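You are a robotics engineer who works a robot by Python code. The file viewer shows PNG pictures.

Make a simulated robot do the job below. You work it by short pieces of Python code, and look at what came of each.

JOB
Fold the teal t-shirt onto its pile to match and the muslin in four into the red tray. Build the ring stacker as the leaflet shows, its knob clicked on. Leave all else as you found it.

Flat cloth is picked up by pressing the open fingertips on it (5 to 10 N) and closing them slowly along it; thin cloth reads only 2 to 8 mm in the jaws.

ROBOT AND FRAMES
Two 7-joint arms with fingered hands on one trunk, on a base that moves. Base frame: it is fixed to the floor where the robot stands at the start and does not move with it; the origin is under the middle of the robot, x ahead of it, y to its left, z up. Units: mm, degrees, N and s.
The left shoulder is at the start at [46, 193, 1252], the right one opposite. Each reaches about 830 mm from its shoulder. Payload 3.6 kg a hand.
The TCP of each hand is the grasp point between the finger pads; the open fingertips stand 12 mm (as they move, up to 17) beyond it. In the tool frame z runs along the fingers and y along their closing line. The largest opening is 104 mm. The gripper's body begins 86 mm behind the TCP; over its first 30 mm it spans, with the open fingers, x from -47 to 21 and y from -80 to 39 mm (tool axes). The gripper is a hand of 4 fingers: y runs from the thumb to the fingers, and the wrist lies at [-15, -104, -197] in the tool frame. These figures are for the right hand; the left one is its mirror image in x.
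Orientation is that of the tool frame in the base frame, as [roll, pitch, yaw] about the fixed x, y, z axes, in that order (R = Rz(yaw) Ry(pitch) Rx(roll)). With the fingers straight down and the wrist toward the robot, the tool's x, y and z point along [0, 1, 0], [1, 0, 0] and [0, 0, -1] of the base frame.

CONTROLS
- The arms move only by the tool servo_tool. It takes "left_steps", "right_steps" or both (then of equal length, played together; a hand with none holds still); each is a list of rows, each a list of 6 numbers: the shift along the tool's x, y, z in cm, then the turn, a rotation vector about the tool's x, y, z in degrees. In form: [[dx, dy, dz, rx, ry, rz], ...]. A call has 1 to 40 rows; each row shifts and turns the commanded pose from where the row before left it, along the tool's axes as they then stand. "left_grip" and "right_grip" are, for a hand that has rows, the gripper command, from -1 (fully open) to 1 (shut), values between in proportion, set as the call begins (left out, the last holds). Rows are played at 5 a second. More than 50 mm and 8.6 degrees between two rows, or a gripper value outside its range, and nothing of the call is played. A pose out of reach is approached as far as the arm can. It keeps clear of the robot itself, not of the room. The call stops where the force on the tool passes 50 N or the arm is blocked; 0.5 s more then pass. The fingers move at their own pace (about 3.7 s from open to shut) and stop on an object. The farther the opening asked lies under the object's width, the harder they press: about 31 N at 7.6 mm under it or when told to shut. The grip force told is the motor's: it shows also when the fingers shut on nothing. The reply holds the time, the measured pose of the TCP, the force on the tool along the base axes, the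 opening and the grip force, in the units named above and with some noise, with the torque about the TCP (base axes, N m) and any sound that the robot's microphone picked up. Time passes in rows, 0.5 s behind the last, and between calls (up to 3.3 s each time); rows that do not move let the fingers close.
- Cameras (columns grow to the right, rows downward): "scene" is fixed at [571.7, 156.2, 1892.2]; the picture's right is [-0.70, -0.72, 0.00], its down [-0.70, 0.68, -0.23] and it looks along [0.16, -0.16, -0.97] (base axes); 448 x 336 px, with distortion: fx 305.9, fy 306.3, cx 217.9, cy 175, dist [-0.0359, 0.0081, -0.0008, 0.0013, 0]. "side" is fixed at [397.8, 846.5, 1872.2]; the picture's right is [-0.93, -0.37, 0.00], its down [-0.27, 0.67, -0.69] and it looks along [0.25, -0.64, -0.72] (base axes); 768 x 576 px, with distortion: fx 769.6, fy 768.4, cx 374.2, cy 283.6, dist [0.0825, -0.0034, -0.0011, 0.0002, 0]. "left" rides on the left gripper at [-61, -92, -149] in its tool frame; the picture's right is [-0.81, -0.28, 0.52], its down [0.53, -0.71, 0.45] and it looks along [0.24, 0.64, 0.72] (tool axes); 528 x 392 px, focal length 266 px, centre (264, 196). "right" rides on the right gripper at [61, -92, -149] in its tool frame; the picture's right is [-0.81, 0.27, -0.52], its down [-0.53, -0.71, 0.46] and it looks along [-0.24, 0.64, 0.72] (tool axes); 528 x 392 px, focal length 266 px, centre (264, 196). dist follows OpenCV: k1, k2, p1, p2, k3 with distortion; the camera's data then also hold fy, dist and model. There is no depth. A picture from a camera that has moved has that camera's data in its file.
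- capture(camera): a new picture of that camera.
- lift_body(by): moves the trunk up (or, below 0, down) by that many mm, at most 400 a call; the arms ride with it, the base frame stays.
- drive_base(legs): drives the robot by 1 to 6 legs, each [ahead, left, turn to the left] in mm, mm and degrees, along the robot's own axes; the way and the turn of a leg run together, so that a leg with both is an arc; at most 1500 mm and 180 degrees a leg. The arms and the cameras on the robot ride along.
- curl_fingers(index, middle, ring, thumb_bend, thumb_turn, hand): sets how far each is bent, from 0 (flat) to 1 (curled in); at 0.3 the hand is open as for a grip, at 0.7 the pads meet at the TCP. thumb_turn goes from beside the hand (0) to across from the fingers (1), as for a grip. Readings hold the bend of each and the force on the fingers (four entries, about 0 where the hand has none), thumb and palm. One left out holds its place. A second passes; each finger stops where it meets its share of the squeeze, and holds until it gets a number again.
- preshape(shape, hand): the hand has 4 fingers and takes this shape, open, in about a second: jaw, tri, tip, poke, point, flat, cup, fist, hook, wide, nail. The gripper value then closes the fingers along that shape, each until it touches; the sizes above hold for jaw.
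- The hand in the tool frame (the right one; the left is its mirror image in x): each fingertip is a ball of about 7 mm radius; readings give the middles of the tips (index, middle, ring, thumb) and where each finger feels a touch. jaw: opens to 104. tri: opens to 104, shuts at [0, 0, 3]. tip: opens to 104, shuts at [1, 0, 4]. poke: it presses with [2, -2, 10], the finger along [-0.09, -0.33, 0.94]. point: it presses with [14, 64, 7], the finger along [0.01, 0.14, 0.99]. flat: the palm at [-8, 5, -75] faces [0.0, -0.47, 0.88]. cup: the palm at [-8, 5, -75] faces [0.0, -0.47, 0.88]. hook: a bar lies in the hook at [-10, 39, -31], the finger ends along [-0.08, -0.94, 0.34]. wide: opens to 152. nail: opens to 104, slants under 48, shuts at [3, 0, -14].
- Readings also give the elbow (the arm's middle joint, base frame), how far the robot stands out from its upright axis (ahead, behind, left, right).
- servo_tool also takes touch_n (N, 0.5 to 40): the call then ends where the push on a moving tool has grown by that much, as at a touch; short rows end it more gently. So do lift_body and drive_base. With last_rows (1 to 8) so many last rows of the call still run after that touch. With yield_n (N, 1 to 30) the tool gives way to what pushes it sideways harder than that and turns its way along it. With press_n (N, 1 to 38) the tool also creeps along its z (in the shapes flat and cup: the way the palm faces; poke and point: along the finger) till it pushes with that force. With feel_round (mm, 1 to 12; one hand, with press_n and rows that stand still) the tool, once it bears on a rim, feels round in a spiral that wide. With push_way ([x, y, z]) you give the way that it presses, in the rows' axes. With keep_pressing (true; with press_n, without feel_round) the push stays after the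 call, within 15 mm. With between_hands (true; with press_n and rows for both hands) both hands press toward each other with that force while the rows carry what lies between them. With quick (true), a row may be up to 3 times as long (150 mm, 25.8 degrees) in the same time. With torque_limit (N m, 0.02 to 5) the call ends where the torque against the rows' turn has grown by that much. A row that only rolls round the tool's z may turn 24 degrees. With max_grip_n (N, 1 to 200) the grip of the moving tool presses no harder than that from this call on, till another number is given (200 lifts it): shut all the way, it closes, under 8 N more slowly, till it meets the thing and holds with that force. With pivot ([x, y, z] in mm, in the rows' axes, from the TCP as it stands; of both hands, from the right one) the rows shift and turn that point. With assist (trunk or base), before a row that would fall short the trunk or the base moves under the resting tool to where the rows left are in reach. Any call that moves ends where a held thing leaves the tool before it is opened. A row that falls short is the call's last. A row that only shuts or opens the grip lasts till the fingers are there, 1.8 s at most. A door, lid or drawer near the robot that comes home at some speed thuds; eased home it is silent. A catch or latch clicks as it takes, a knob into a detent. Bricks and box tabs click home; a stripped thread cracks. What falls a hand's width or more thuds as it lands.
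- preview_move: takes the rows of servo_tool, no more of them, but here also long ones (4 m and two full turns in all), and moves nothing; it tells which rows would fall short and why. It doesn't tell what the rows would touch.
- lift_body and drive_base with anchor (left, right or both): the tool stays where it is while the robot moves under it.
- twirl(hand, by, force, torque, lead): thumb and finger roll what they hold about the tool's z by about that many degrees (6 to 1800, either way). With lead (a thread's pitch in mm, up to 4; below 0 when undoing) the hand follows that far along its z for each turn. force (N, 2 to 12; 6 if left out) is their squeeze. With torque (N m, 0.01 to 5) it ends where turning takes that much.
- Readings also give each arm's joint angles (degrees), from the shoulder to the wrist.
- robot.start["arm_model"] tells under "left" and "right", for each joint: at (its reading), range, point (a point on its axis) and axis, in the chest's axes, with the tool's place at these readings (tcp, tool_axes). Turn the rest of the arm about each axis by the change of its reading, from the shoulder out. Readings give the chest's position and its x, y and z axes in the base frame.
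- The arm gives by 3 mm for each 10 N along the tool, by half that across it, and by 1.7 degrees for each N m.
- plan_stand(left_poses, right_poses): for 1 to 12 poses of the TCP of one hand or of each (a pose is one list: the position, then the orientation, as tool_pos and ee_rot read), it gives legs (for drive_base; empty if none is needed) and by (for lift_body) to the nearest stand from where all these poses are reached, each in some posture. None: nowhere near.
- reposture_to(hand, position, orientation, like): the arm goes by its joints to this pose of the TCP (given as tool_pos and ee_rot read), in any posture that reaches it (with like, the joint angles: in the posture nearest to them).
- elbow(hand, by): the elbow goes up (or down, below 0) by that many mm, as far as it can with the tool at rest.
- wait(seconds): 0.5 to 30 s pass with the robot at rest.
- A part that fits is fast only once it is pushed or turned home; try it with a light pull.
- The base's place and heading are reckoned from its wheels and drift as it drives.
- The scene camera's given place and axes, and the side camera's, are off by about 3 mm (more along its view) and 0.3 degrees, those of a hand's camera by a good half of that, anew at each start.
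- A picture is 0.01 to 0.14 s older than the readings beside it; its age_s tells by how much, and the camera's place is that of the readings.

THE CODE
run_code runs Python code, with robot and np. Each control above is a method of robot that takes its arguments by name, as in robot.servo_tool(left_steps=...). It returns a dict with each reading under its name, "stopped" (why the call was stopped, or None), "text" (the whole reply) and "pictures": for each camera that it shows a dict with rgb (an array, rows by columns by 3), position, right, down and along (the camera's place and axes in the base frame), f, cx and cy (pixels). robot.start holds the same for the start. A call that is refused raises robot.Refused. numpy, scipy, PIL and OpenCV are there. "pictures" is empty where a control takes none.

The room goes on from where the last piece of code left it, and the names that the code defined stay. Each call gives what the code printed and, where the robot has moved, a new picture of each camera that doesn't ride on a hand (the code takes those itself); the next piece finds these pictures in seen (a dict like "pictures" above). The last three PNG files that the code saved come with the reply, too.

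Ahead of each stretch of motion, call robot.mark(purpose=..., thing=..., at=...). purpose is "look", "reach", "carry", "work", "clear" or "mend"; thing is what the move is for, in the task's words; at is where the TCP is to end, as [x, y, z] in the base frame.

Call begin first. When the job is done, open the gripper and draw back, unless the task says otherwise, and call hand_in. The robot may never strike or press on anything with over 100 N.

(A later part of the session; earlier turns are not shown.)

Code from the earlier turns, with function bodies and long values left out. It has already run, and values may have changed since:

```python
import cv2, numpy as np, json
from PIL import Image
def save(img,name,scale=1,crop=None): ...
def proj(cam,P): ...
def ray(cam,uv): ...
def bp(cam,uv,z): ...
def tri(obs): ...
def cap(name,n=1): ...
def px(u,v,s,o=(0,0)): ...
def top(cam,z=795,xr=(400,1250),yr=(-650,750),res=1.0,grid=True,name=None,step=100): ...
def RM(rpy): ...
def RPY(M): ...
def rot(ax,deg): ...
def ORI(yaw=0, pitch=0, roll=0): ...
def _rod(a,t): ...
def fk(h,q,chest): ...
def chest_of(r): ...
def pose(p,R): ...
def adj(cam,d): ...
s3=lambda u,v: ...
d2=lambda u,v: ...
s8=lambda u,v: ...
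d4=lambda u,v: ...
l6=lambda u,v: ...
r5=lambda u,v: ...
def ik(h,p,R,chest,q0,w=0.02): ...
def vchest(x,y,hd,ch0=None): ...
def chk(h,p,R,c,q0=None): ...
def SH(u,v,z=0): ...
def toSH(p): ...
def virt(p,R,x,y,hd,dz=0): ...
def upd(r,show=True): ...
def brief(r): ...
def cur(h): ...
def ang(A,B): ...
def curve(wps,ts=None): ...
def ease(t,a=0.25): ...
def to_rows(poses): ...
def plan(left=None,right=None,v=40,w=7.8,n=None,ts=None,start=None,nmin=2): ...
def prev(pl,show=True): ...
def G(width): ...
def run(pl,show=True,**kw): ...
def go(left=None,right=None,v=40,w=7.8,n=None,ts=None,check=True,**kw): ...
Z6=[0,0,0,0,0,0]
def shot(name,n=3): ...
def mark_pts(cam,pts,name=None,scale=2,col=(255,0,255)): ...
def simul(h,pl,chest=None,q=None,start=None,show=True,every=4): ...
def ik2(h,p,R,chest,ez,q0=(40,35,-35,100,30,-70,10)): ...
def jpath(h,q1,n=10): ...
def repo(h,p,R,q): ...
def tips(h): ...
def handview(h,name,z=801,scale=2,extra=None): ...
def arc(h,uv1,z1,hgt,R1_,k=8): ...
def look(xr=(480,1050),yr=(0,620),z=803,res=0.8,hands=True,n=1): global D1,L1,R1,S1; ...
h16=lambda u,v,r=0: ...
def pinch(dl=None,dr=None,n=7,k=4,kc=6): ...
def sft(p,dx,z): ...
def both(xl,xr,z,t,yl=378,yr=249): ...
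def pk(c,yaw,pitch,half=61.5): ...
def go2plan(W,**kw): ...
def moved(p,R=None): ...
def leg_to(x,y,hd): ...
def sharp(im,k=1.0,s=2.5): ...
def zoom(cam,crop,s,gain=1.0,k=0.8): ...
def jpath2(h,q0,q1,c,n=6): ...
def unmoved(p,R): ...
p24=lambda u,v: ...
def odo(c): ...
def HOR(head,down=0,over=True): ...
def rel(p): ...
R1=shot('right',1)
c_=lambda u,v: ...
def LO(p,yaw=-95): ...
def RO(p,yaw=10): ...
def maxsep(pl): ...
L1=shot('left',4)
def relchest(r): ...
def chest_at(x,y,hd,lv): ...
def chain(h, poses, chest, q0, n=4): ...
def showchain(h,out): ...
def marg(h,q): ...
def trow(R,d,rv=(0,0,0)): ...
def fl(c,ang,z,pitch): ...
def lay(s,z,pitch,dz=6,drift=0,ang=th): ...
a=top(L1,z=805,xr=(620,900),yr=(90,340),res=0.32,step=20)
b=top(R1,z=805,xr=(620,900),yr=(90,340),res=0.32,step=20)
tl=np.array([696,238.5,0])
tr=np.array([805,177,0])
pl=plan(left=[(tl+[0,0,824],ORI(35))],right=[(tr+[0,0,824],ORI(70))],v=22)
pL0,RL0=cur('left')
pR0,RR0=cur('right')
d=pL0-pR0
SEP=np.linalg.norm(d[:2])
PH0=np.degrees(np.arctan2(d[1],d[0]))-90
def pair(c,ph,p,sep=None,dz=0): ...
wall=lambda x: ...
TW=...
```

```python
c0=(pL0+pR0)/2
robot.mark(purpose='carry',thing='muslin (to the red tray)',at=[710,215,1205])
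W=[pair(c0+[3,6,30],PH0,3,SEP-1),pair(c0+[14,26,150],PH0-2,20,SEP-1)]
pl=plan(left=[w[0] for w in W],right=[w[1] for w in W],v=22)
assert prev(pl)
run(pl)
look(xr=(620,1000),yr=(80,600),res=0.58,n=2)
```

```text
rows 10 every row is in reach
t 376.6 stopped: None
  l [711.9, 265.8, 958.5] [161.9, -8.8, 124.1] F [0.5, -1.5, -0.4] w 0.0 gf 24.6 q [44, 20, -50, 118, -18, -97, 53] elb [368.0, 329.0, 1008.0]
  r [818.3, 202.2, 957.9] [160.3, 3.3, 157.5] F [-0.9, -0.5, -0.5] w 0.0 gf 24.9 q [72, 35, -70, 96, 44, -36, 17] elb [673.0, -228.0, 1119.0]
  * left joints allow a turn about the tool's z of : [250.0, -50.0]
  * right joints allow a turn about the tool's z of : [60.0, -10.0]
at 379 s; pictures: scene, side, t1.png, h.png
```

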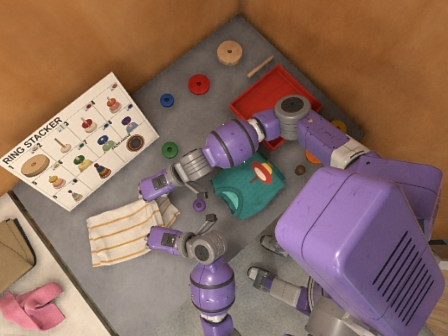

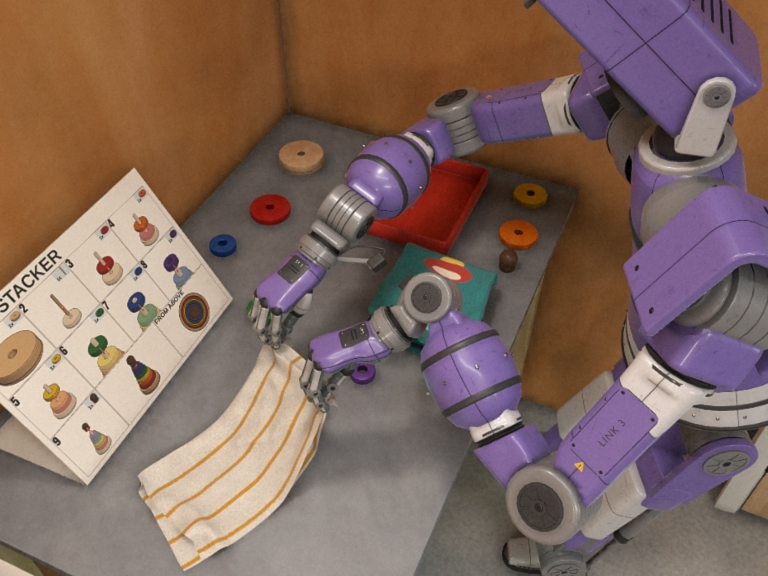

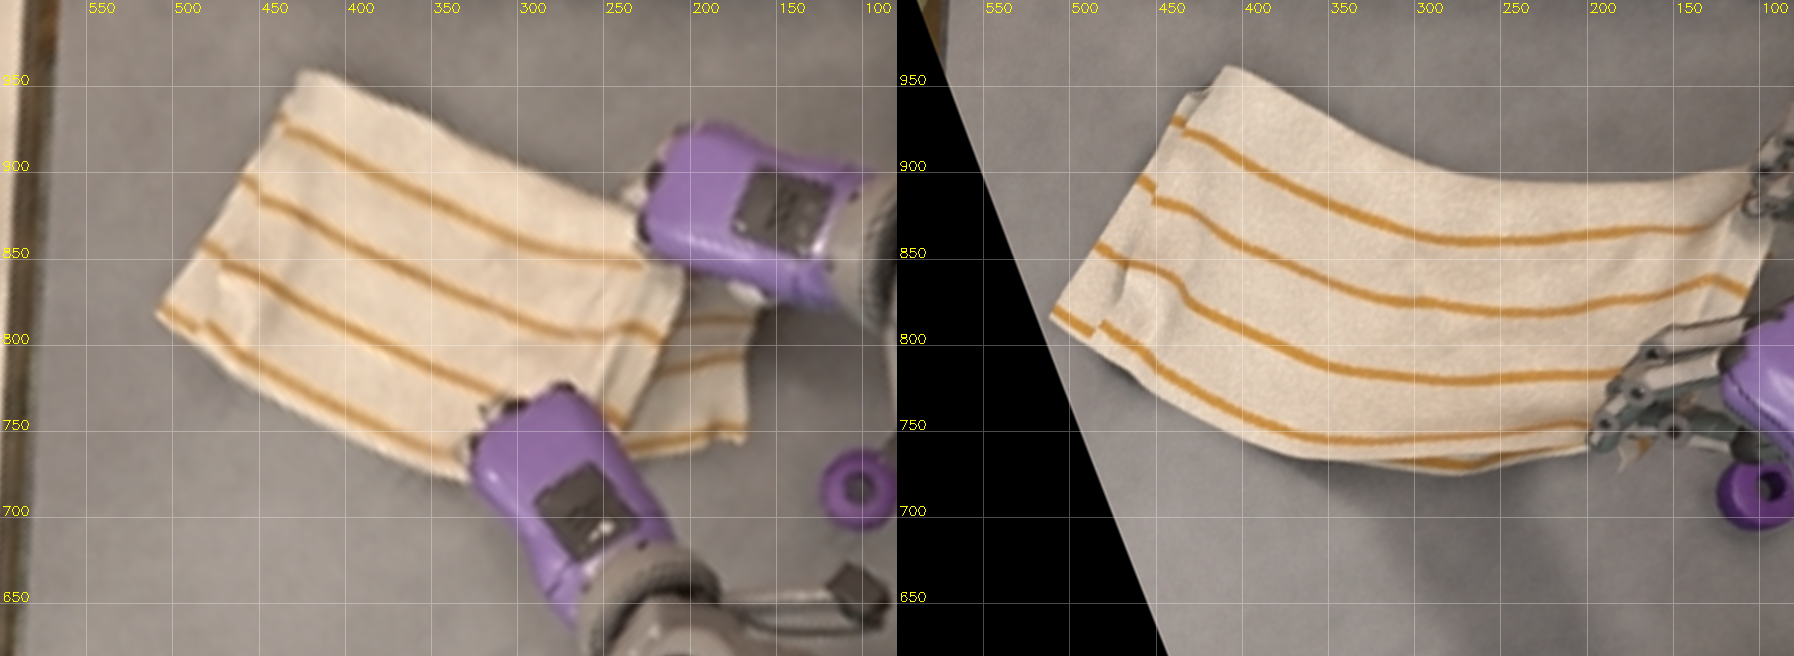

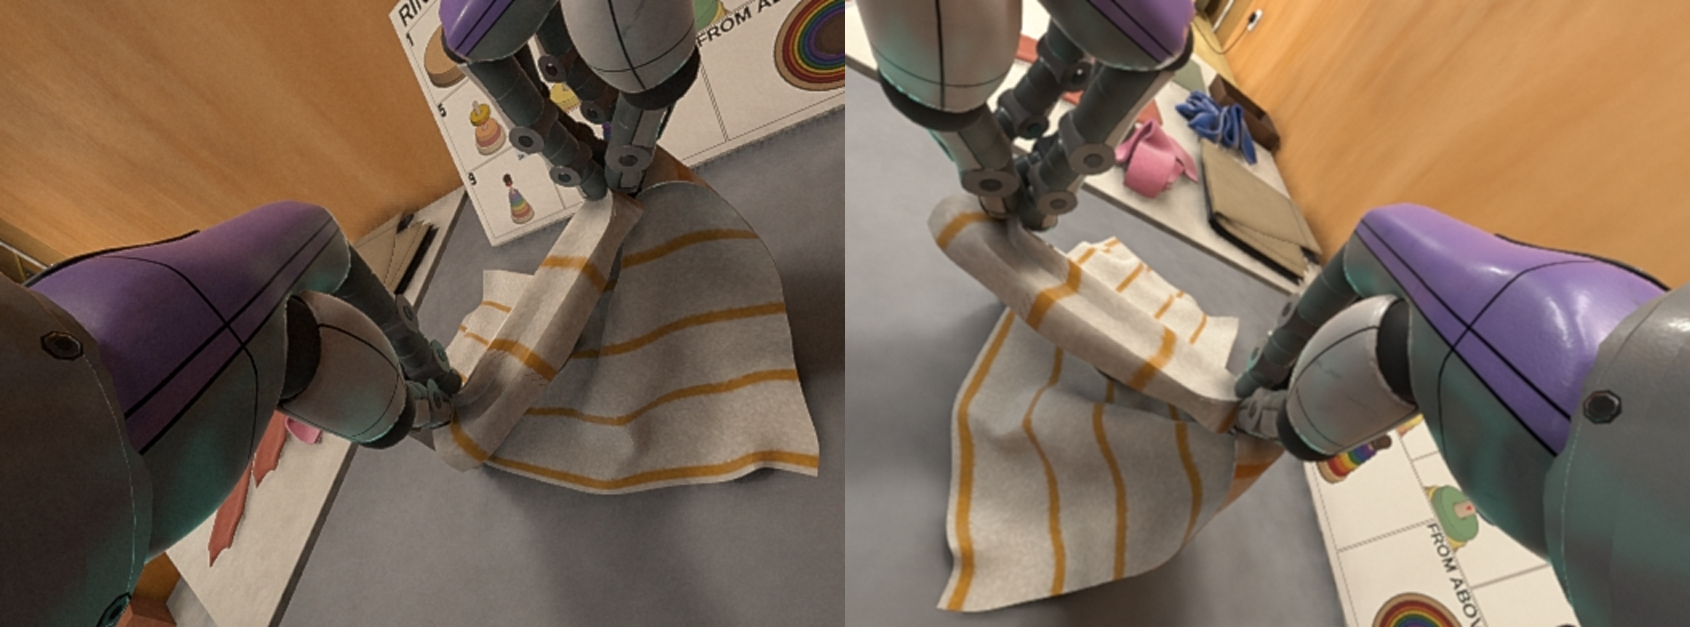

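```python
print('corner',tri([(L1,h16(818,475,0)),(R1,h16(937,608,1))]))
print('s1',tri([(L1,h16(795,378,0)),(R1,h16(1057,595,1))]),'s2',tri([(L1,h16(785,310,0)),(R1,h16(1121,578,1))]),'s3',tri([(L1,h16(757,234,0)),(R1,h16(1186,540,1))]))
a=top(L1,z=805,xr=(660,940),yr=(90,340),res=0.32,step=20);b=top(R1,z=805,xr=(660,940),yr=(90,340),res=0.32,step=20)
Image.fromarray(np.hstack([a,b])).save('d.png')
```

```text
corner (array([743.9, 169. , 809.1]), array([1.7, 1.7]))
s1 (array([792.8, 170.9, 812.3]), array([1.4, 1.4])) s2 (array([805. , 163.9, 854.9]), array([2.1, 2.1])) s3 (array([805.7, 160.1, 908.1]), array([2.5, 2.5]))
at 379 s; pictures: d.png
```

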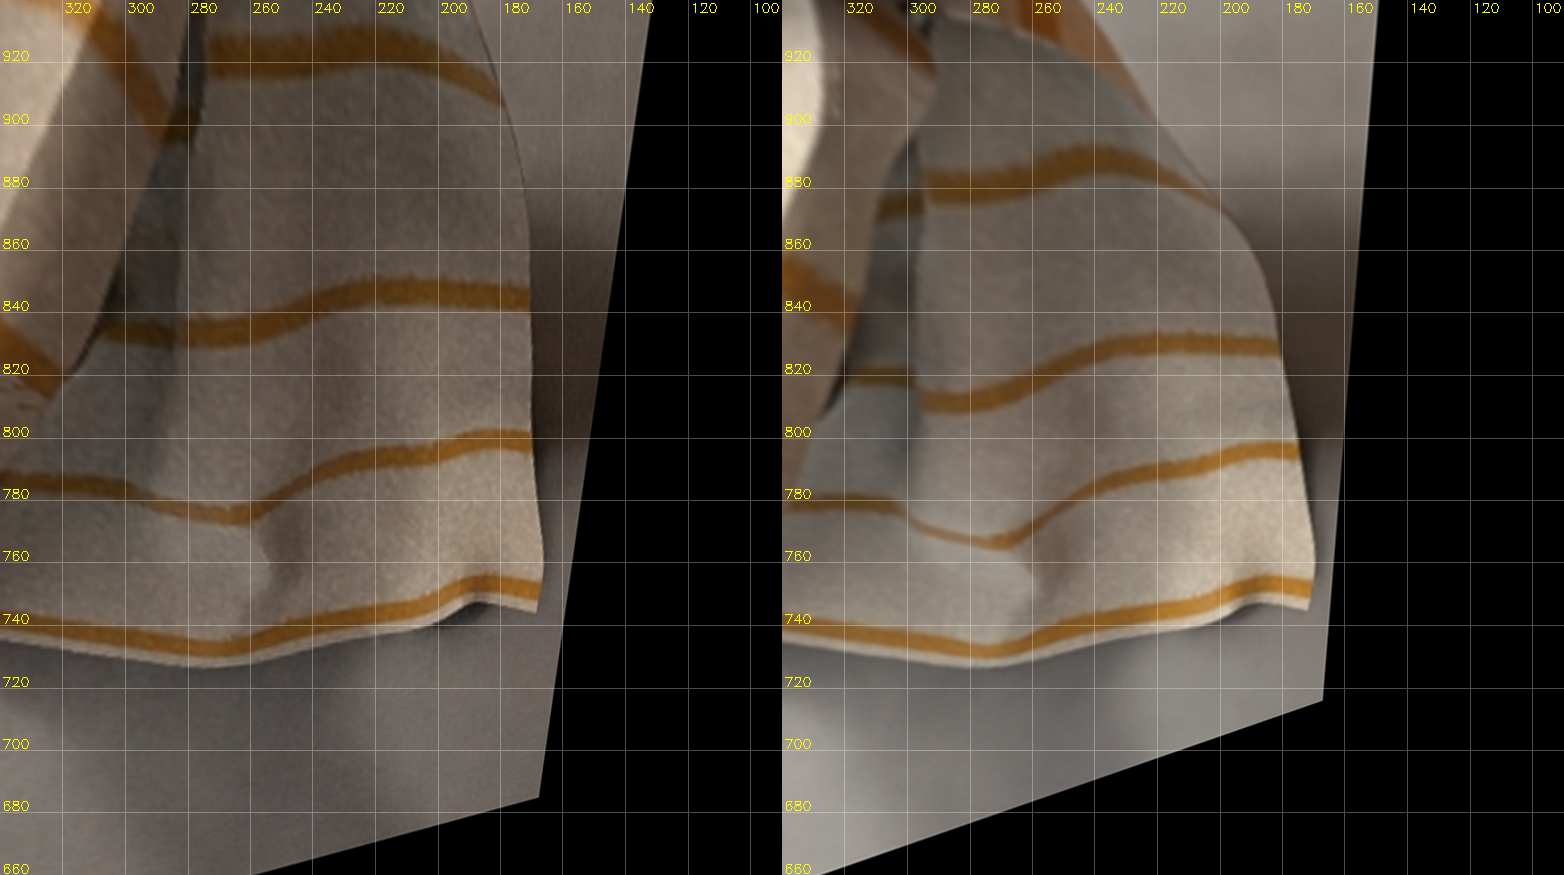

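```python
robot.mark(purpose='mend',thing='muslin (lay the top corner on the lower one and pinch both)',at=[762,210,835])
pl=plan(left=[([742,235,905],ORI(37,12)),([760,208,846],ORI(40,3))],right=[([848,175,925],ORI(72,15)),([860,156,878],ORI(77,10))],v=18)
assert prev(pl);print(maxsep(pl));simul('right',pl)
run(pl)
look(xr=(620,1000),yr=(80,600),res=0.58,n=2)
a=top(L1,z=805,xr=(660,940),yr=(90,340),res=0.32,step=20);b=top(R1,z=805,xr=(660,940),yr=(90,340),res=0.32,step=20)
Image.fromarray(np.hstack([a,b])).save('d.png')
```

```text
rows 11 every row is in reach
124.7366949120203
r 0 [820. 201. 957.] [ 72.  35. -70.  95.  46. -35.  16.] 0.0 [ 673. -228. 1120.]
r 4 [846. 178. 930.] [ 76.  36. -75.  85.  70. -31.  -6.] 0.0 [ 681. -228. 1134.]
r 8 [859. 159. 887.] [ 74.  33. -74.  73.  85. -35. -28.] 0.0 [ 679. -213. 1124.]
r 10 [860. 156. 878.] [ 74.  32. -74.  71.  87. -35. -31.] 0.0 [ 678. -208. 1121.]
t 381.4 stopped: None
  l [760.5, 208.2, 846.0] [176.8, 0.3, 130.0] F [-0.1, -0.5, 0.0] w 0.0 gf 24.9 q [44, 6, -47, 90, -12, -86, 63] elb [400.0, 262.0, 996.0]
  r [859.2, 156.6, 878.2] [169.7, 0.0, 166.8] F [-0.1, -0.8, -0.3] w 0.0 gf 25.2 q [76, 33, -77, 71, 89, -34, -30] elb [681.0, -210.0, 1127.0]
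  * left joints allow a turn about the tool's z of : [150.0, -90.0]
  * right joints allow a turn about the tool's z of : [0.0, -50.0]
at 381 s; pictures: scene, side, t1.png, h.png, d.png
```

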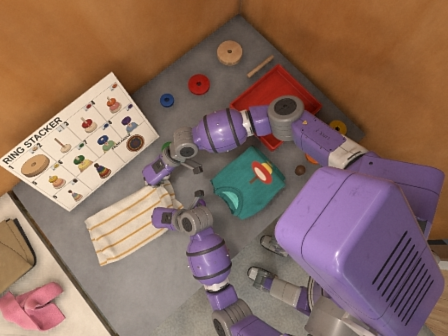

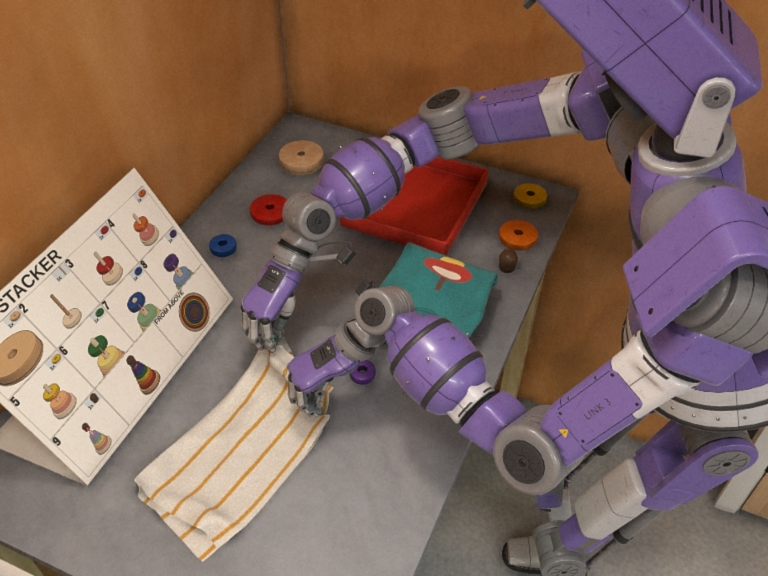

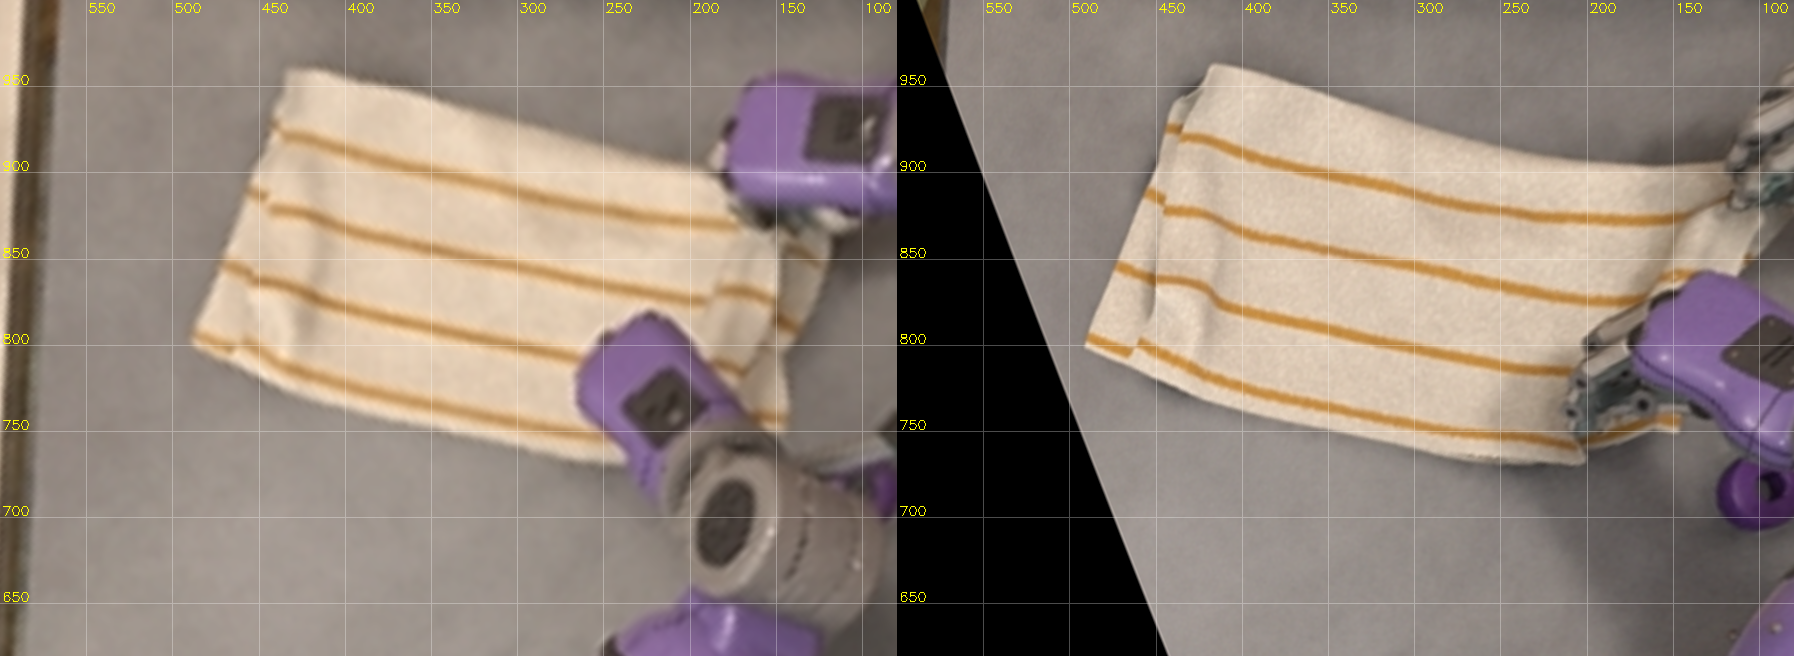

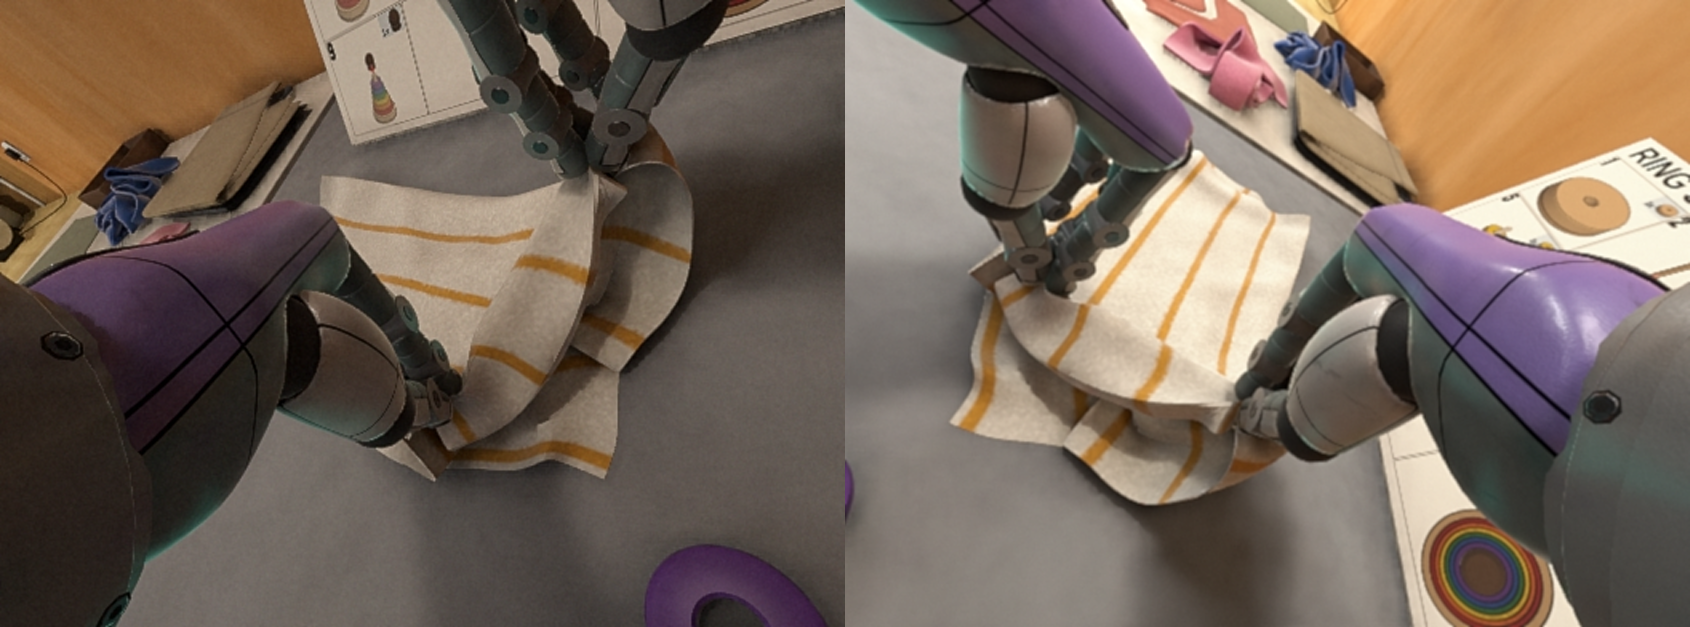

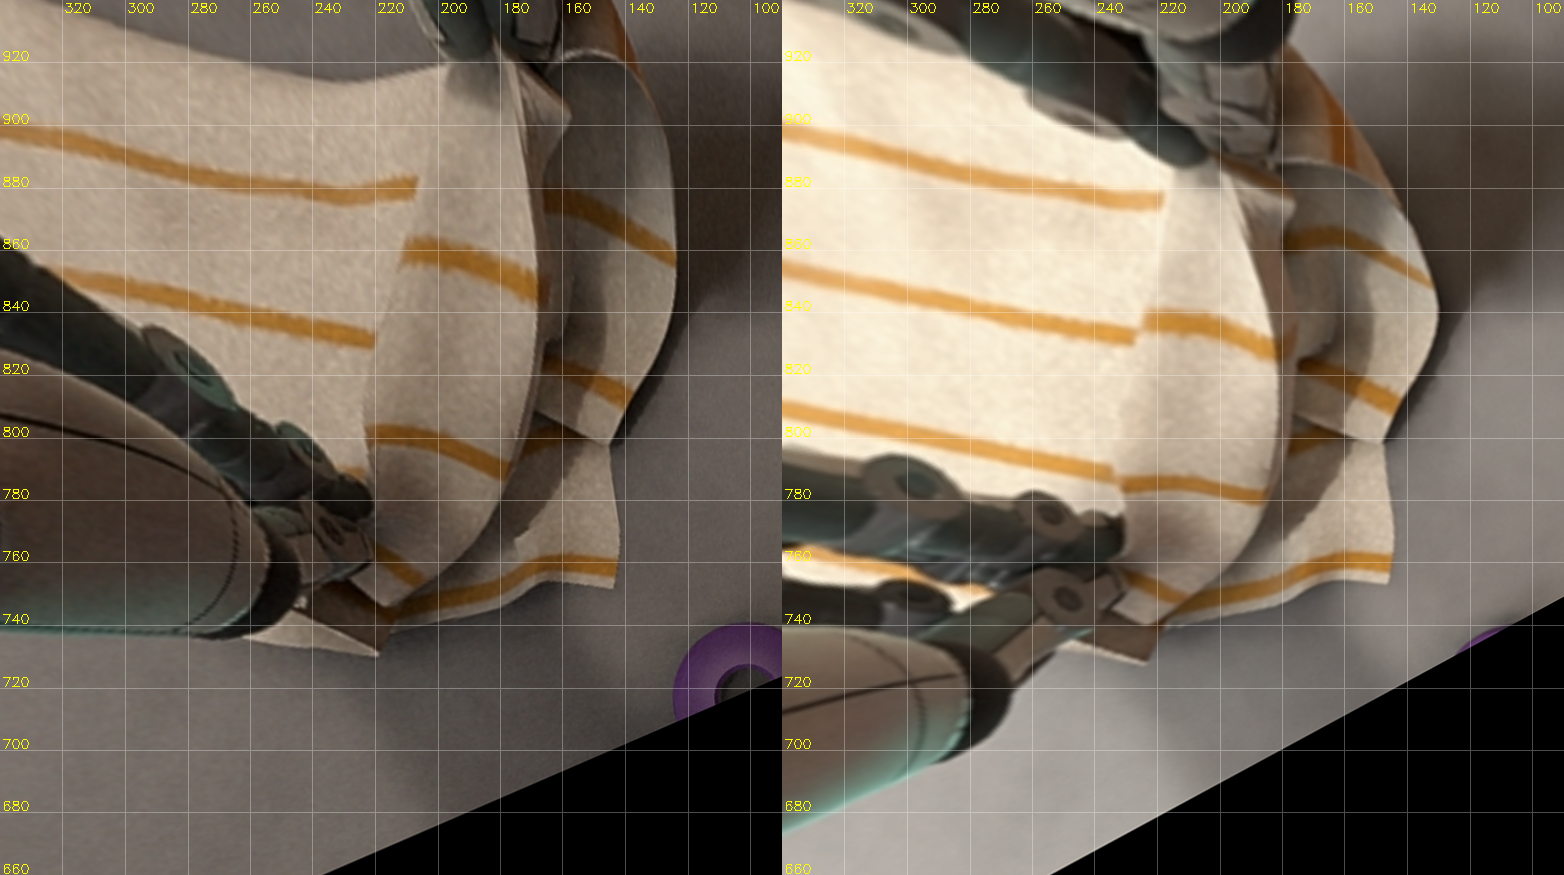

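```python
pl=plan(left=[([773,206,820],ORI(46,0))],right=[([888,160,824],ORI(80,6))],v=14)
assert prev(pl);print(maxsep(pl));simul('right',pl)
run(pl)
pL,RL=cur('left')
pl=plan(left=[(pL+[-5,-9,1],RL),(pL+[-6,-12,12],RL),(pL+[-4,-10,30],ORI(50))],v=10,ts=[0,2,3,4])
run(pl,left_grip=G(36))
look(xr=(620,1000),yr=(80,600),res=0.58,n=2)
a=top(L1,z=805,xr=(660,940),yr=(90,340),res=0.32,step=20);b=top(R1,z=805,xr=(660,940),yr=(90,340),res=0.32,step=20)
Image.fromarray(np.hstack([a,b])).save('d.png')
```

```text
rows 6 every row is in reach
123.92336341465236
r 0 [861. 157. 874.] [ 75.  32. -77.  70.  90. -34. -32.] 0.0 [ 681. -206. 1125.]
r 4 [886. 160. 828.] [ 74.  21. -72.  47.  99. -40. -53.] 0.0 [ 674. -147. 1110.]
r 5 [888. 160. 824.] [ 74.  19. -71.  44. 100. -41. -56.] 0.0 [ 673. -140. 1109.]
t 382.9 stopped: None
  l [773.0, 206.1, 820.5] [-179.8, 0.0, 136.0] F [0.2, -0.6, 0.2] w 0.0 gf 24.9 q [46, 1, -45, 79, -13, -84, 67] elb [419.0, 241.1, 1002.0]
  r [887.3, 159.8, 823.6] [174.0, 0.0, 170.1] F [-0.5, -0.3, 0.6] w 0.0 gf 25.1 q [74, 19, -71, 44, 99, -41, -56] elb [673.0, -141.0, 1108.0]
  * left joints allow a turn about the tool's z of : [130.0, -60.0]
  * right joints allow a turn about the tool's z of : [10.0, -10.0]
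t 385.2 stopped: None
  l [768.7, 195.4, 849.6] [-180.0, 0.0, 140.1] F [0.1, -0.2, 0.1] w 36.0 gf 0.1 q [46, 0, -45, 83, -14, -92, 70] elb [426.0, 235.0, 1005.0]
  r [887.3, 159.7, 823.7] [174.1, 0.1, 170.1] F [-0.2, -0.5, 0.4] w 0.0 gf 24.6 q [74, 19, -71, 44, 99, -41, -56] elb [673.0, -140.0, 1109.0]
  * left joints allow a turn about the tool's z of : [150.0, -70.0]
at 385 s; pictures: scene, side, t1.png, h.png, d.png
```

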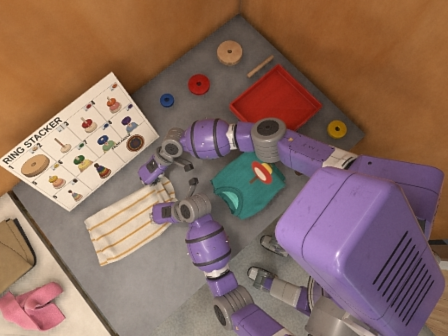

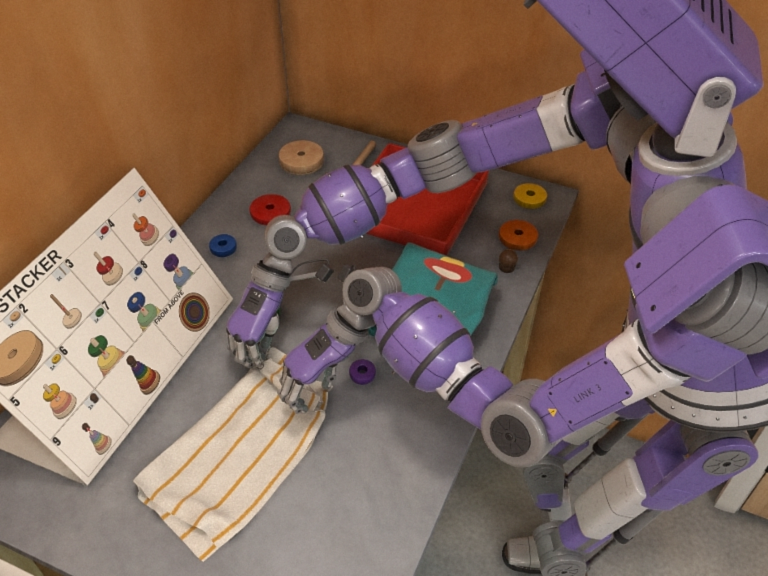

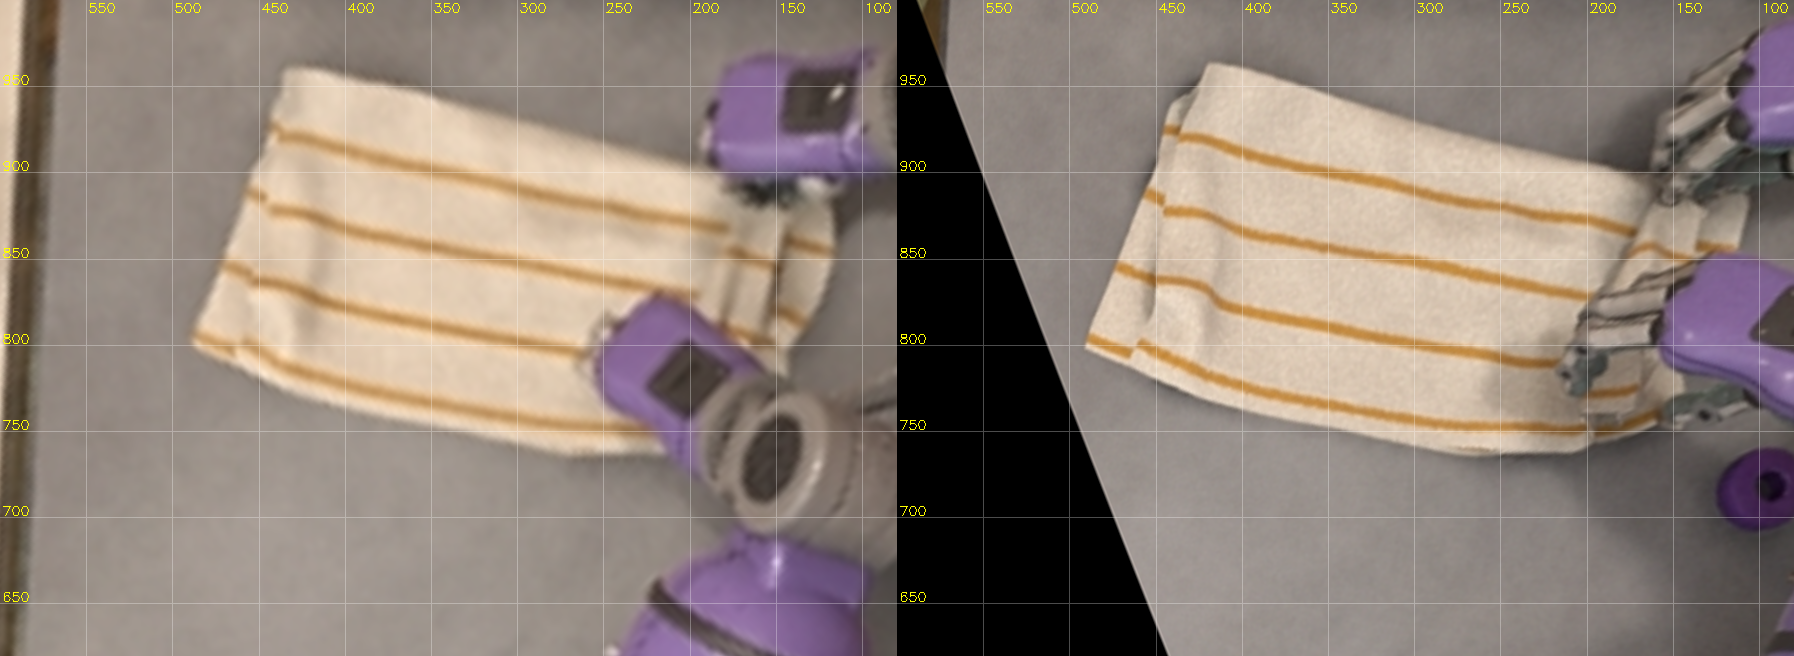

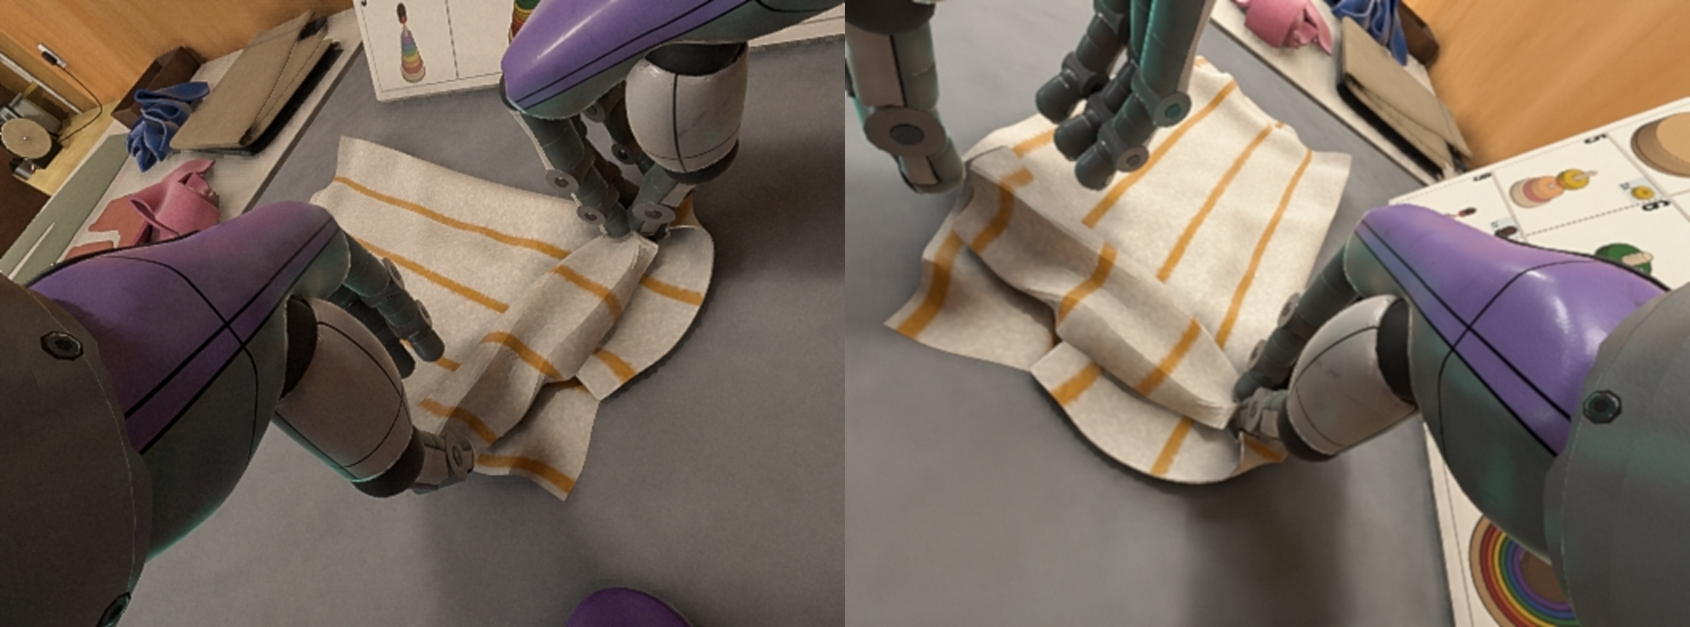

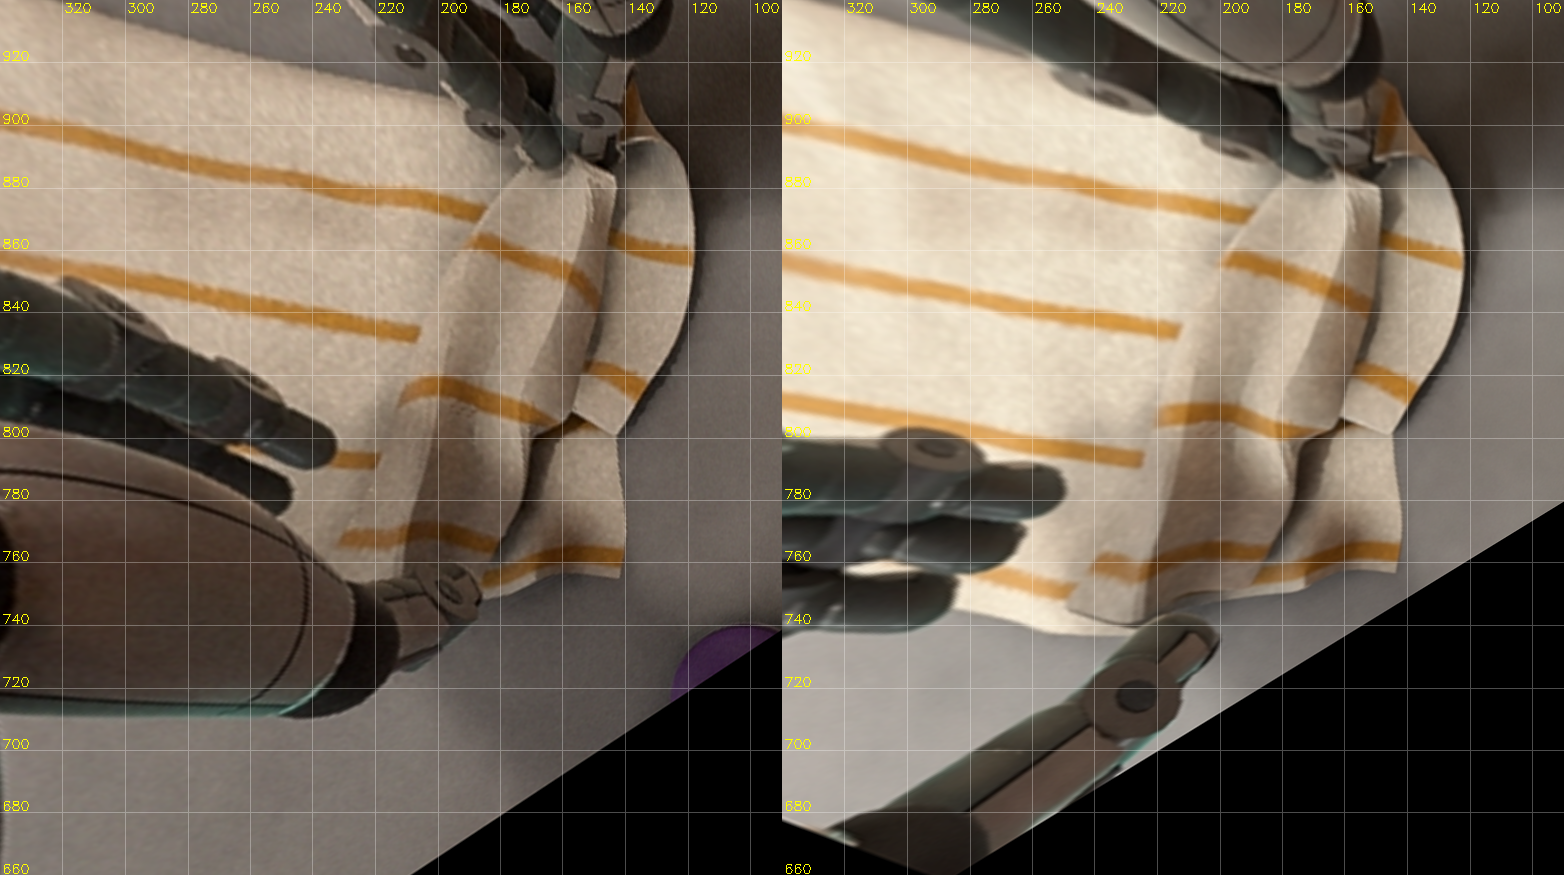

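```python
Rl=ORI(75,4,-16)
thp=np.array([767,191,822.])
tg=thp-Rl@np.array([0,-21,3.5])
pL,RL=cur('left')
pl=plan(left=[(tg+[0,0,22],Rl),(tg,Rl)],v=20,ts=[0,2,3])
assert prev(pl);simul('left',pl)
run(pl,left_grip=G(28))
print(tips('left').round())
look(xr=(620,1000),yr=(80,600),res=0.58,n=2)
```

```text
rows 8 every row is in reach
l 0 [769. 197. 850.] [ 46.  -0. -45.  83. -15. -92.  71.] 0.0 [ 424.  234. 1004.]
l 4 [771. 211. 849.] [ 41.  -2. -42.  84. -28. -91.  96.] 0.0 [405. 214. 990.]
l 7 [771. 211. 827.] [ 40.  -3. -42.  80. -29. -88.  98.] 0.0 [402. 212. 989.]
t 387.0 stopped: None
  l [771.4, 212.0, 827.1] [175.6, 15.9, 163.8] F [0.1, -1.1, 0.3] w 28.3 gf 0.1 q [41, -1, -45, 80, -27, -89, 100] elb [405.0, 221.0, 991.0]
  r [887.6, 159.6, 823.9] [174.1, 0.1, 170.1] F [-0.4, -0.4, 0.4] w 0.0 gf 25.2 q [74, 19, -71, 44, 99, -41, -56] elb [673.1, -141.0, 1108.0]
  * left joints allow a turn about the tool's z of : [120.0, -100.0]
[[784. 230. 827.]
 [768. 236. 822.]
 [753. 241. 822.]
 [766. 191. 822.]]
at 387 s; pictures: scene, side, t1.png, h.png
```

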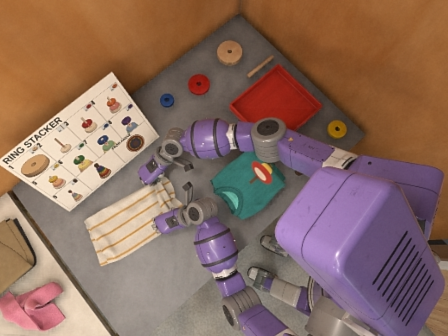

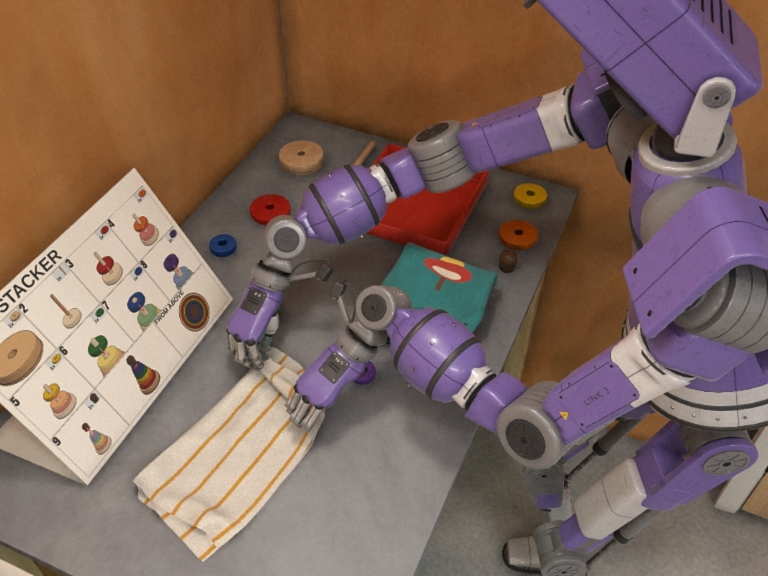

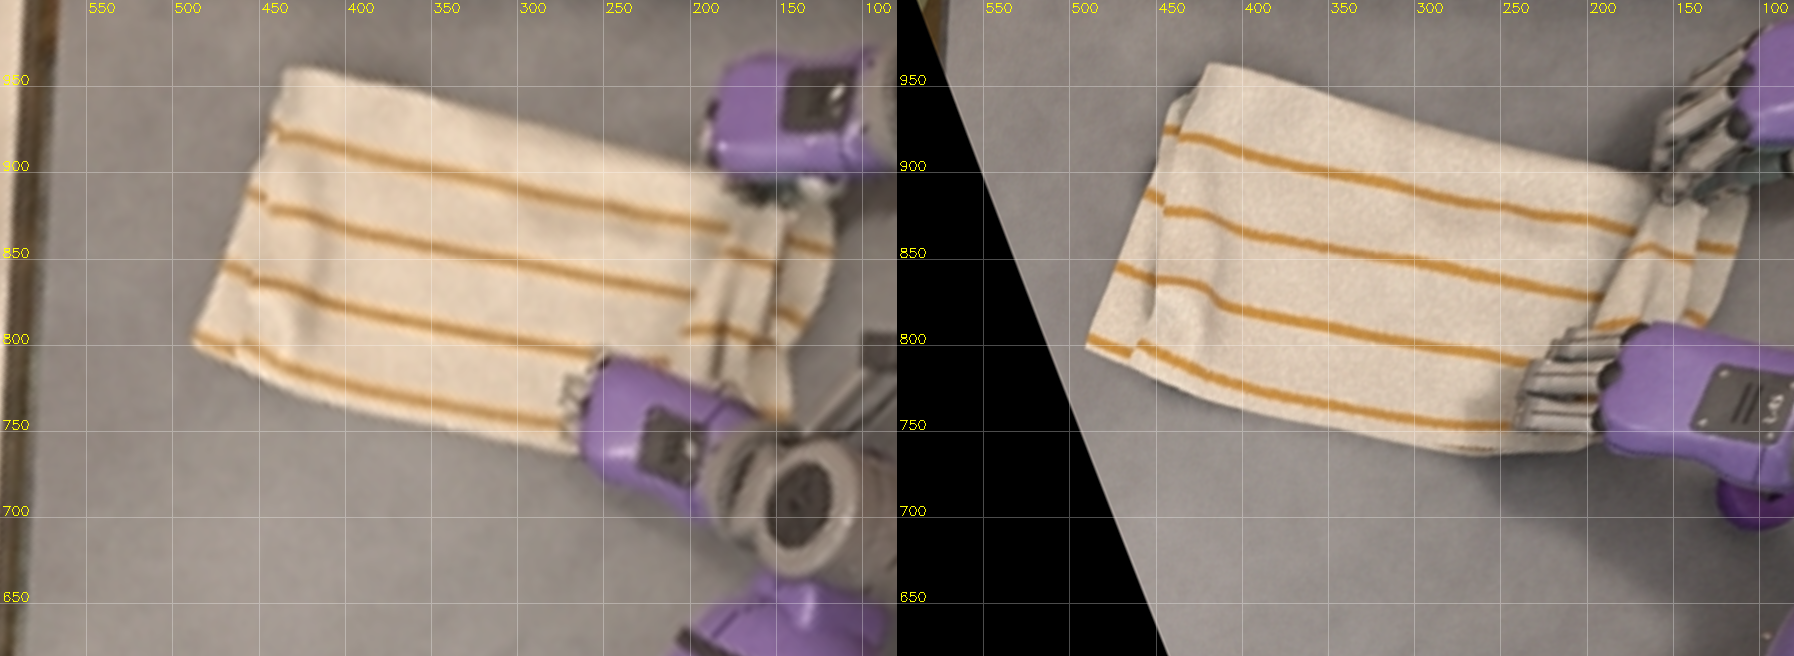

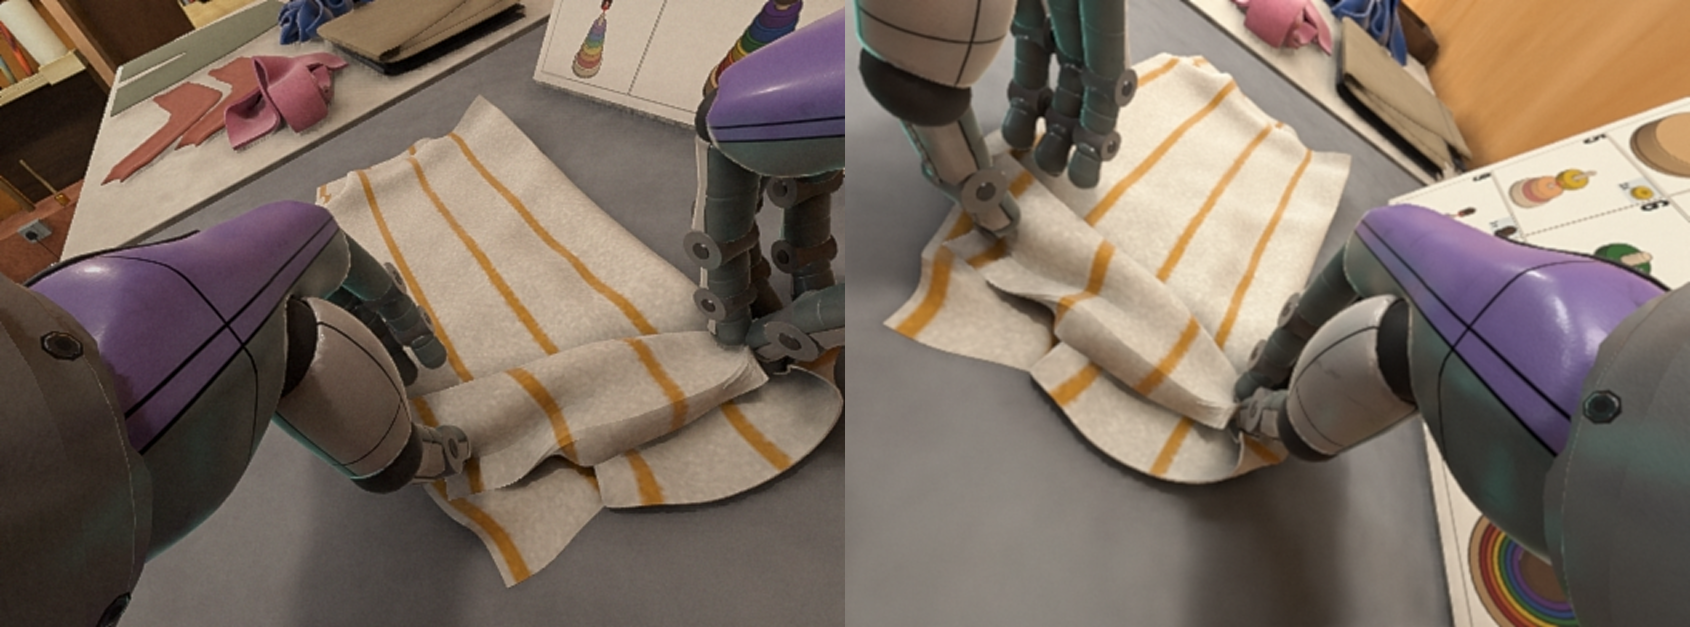

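```python
pL,RL=cur('left');dn=[float(x) for x in RL.T@[0,0,-1]]
upd(robot.servo_tool(left_steps=[trow(RL,[0,0,-6]),trow(RL,[0,0,-3])]+[Z6]*3,press_n=4,push_way=dn))
ty=RL[:,1]*[1,1,0]
upd(robot.servo_tool(left_steps=[trow(RL,-2.7*ty+[0.5,0,0])]*7+[Z6],left_grip=G(66),press_n=4,push_way=dn))
print(tips('left').round())
look(xr=(620,1000),yr=(80,600),res=0.58,n=2)
```

```text
t 388.6 stopped: None
  l [771.5, 211.8, 815.2] [175.6, 16.0, 163.8] F [-1.1, -0.6, 5.1] w 26.3 gf 0.2 q [41, -1, -45, 78, -27, -87, 101] elb [404.0, 219.0, 991.0]
  r [887.1, 159.6, 823.8] [174.1, 0.1, 170.1] F [-0.1, -0.6, 0.3] w 0.0 gf 25.3 q [74, 19, -71, 44, 99, -41, -56] elb [673.1, -141.0, 1108.0]
  * left_mean force : [-0.48, -0.78, 3.82]
  * right_mean force : [-0.29, -0.57, 0.28]
  * left joints allow a turn about the tool's z of : [220.0, -100.0]
t 390.7 stopped: None
  l [770.3, 192.5, 815.3] [175.9, 16.0, 163.8] F [-0.3, -2.0, 4.3] w 64.4 gf 0.1 q [40, -3, -46, 77, -28, -88, 102] elb [406.0, 208.0, 990.0]
  r [887.3, 159.6, 823.8] [174.1, 0.1, 170.1] F [-0.3, -0.6, 0.4] w 0.0 gf 25.4 q [74, 19, -71, 44, 99, -41, -56] elb [673.1, -141.0, 1108.0]
  * left joints allow a turn about the tool's z of : [260.0, -50.0]
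[[787. 230. 816.]
 [772. 234. 812.]
 [756. 239. 811.]
 [760. 153. 810.]]
at 391 s; pictures: scene, side, t1.png, h.png
```

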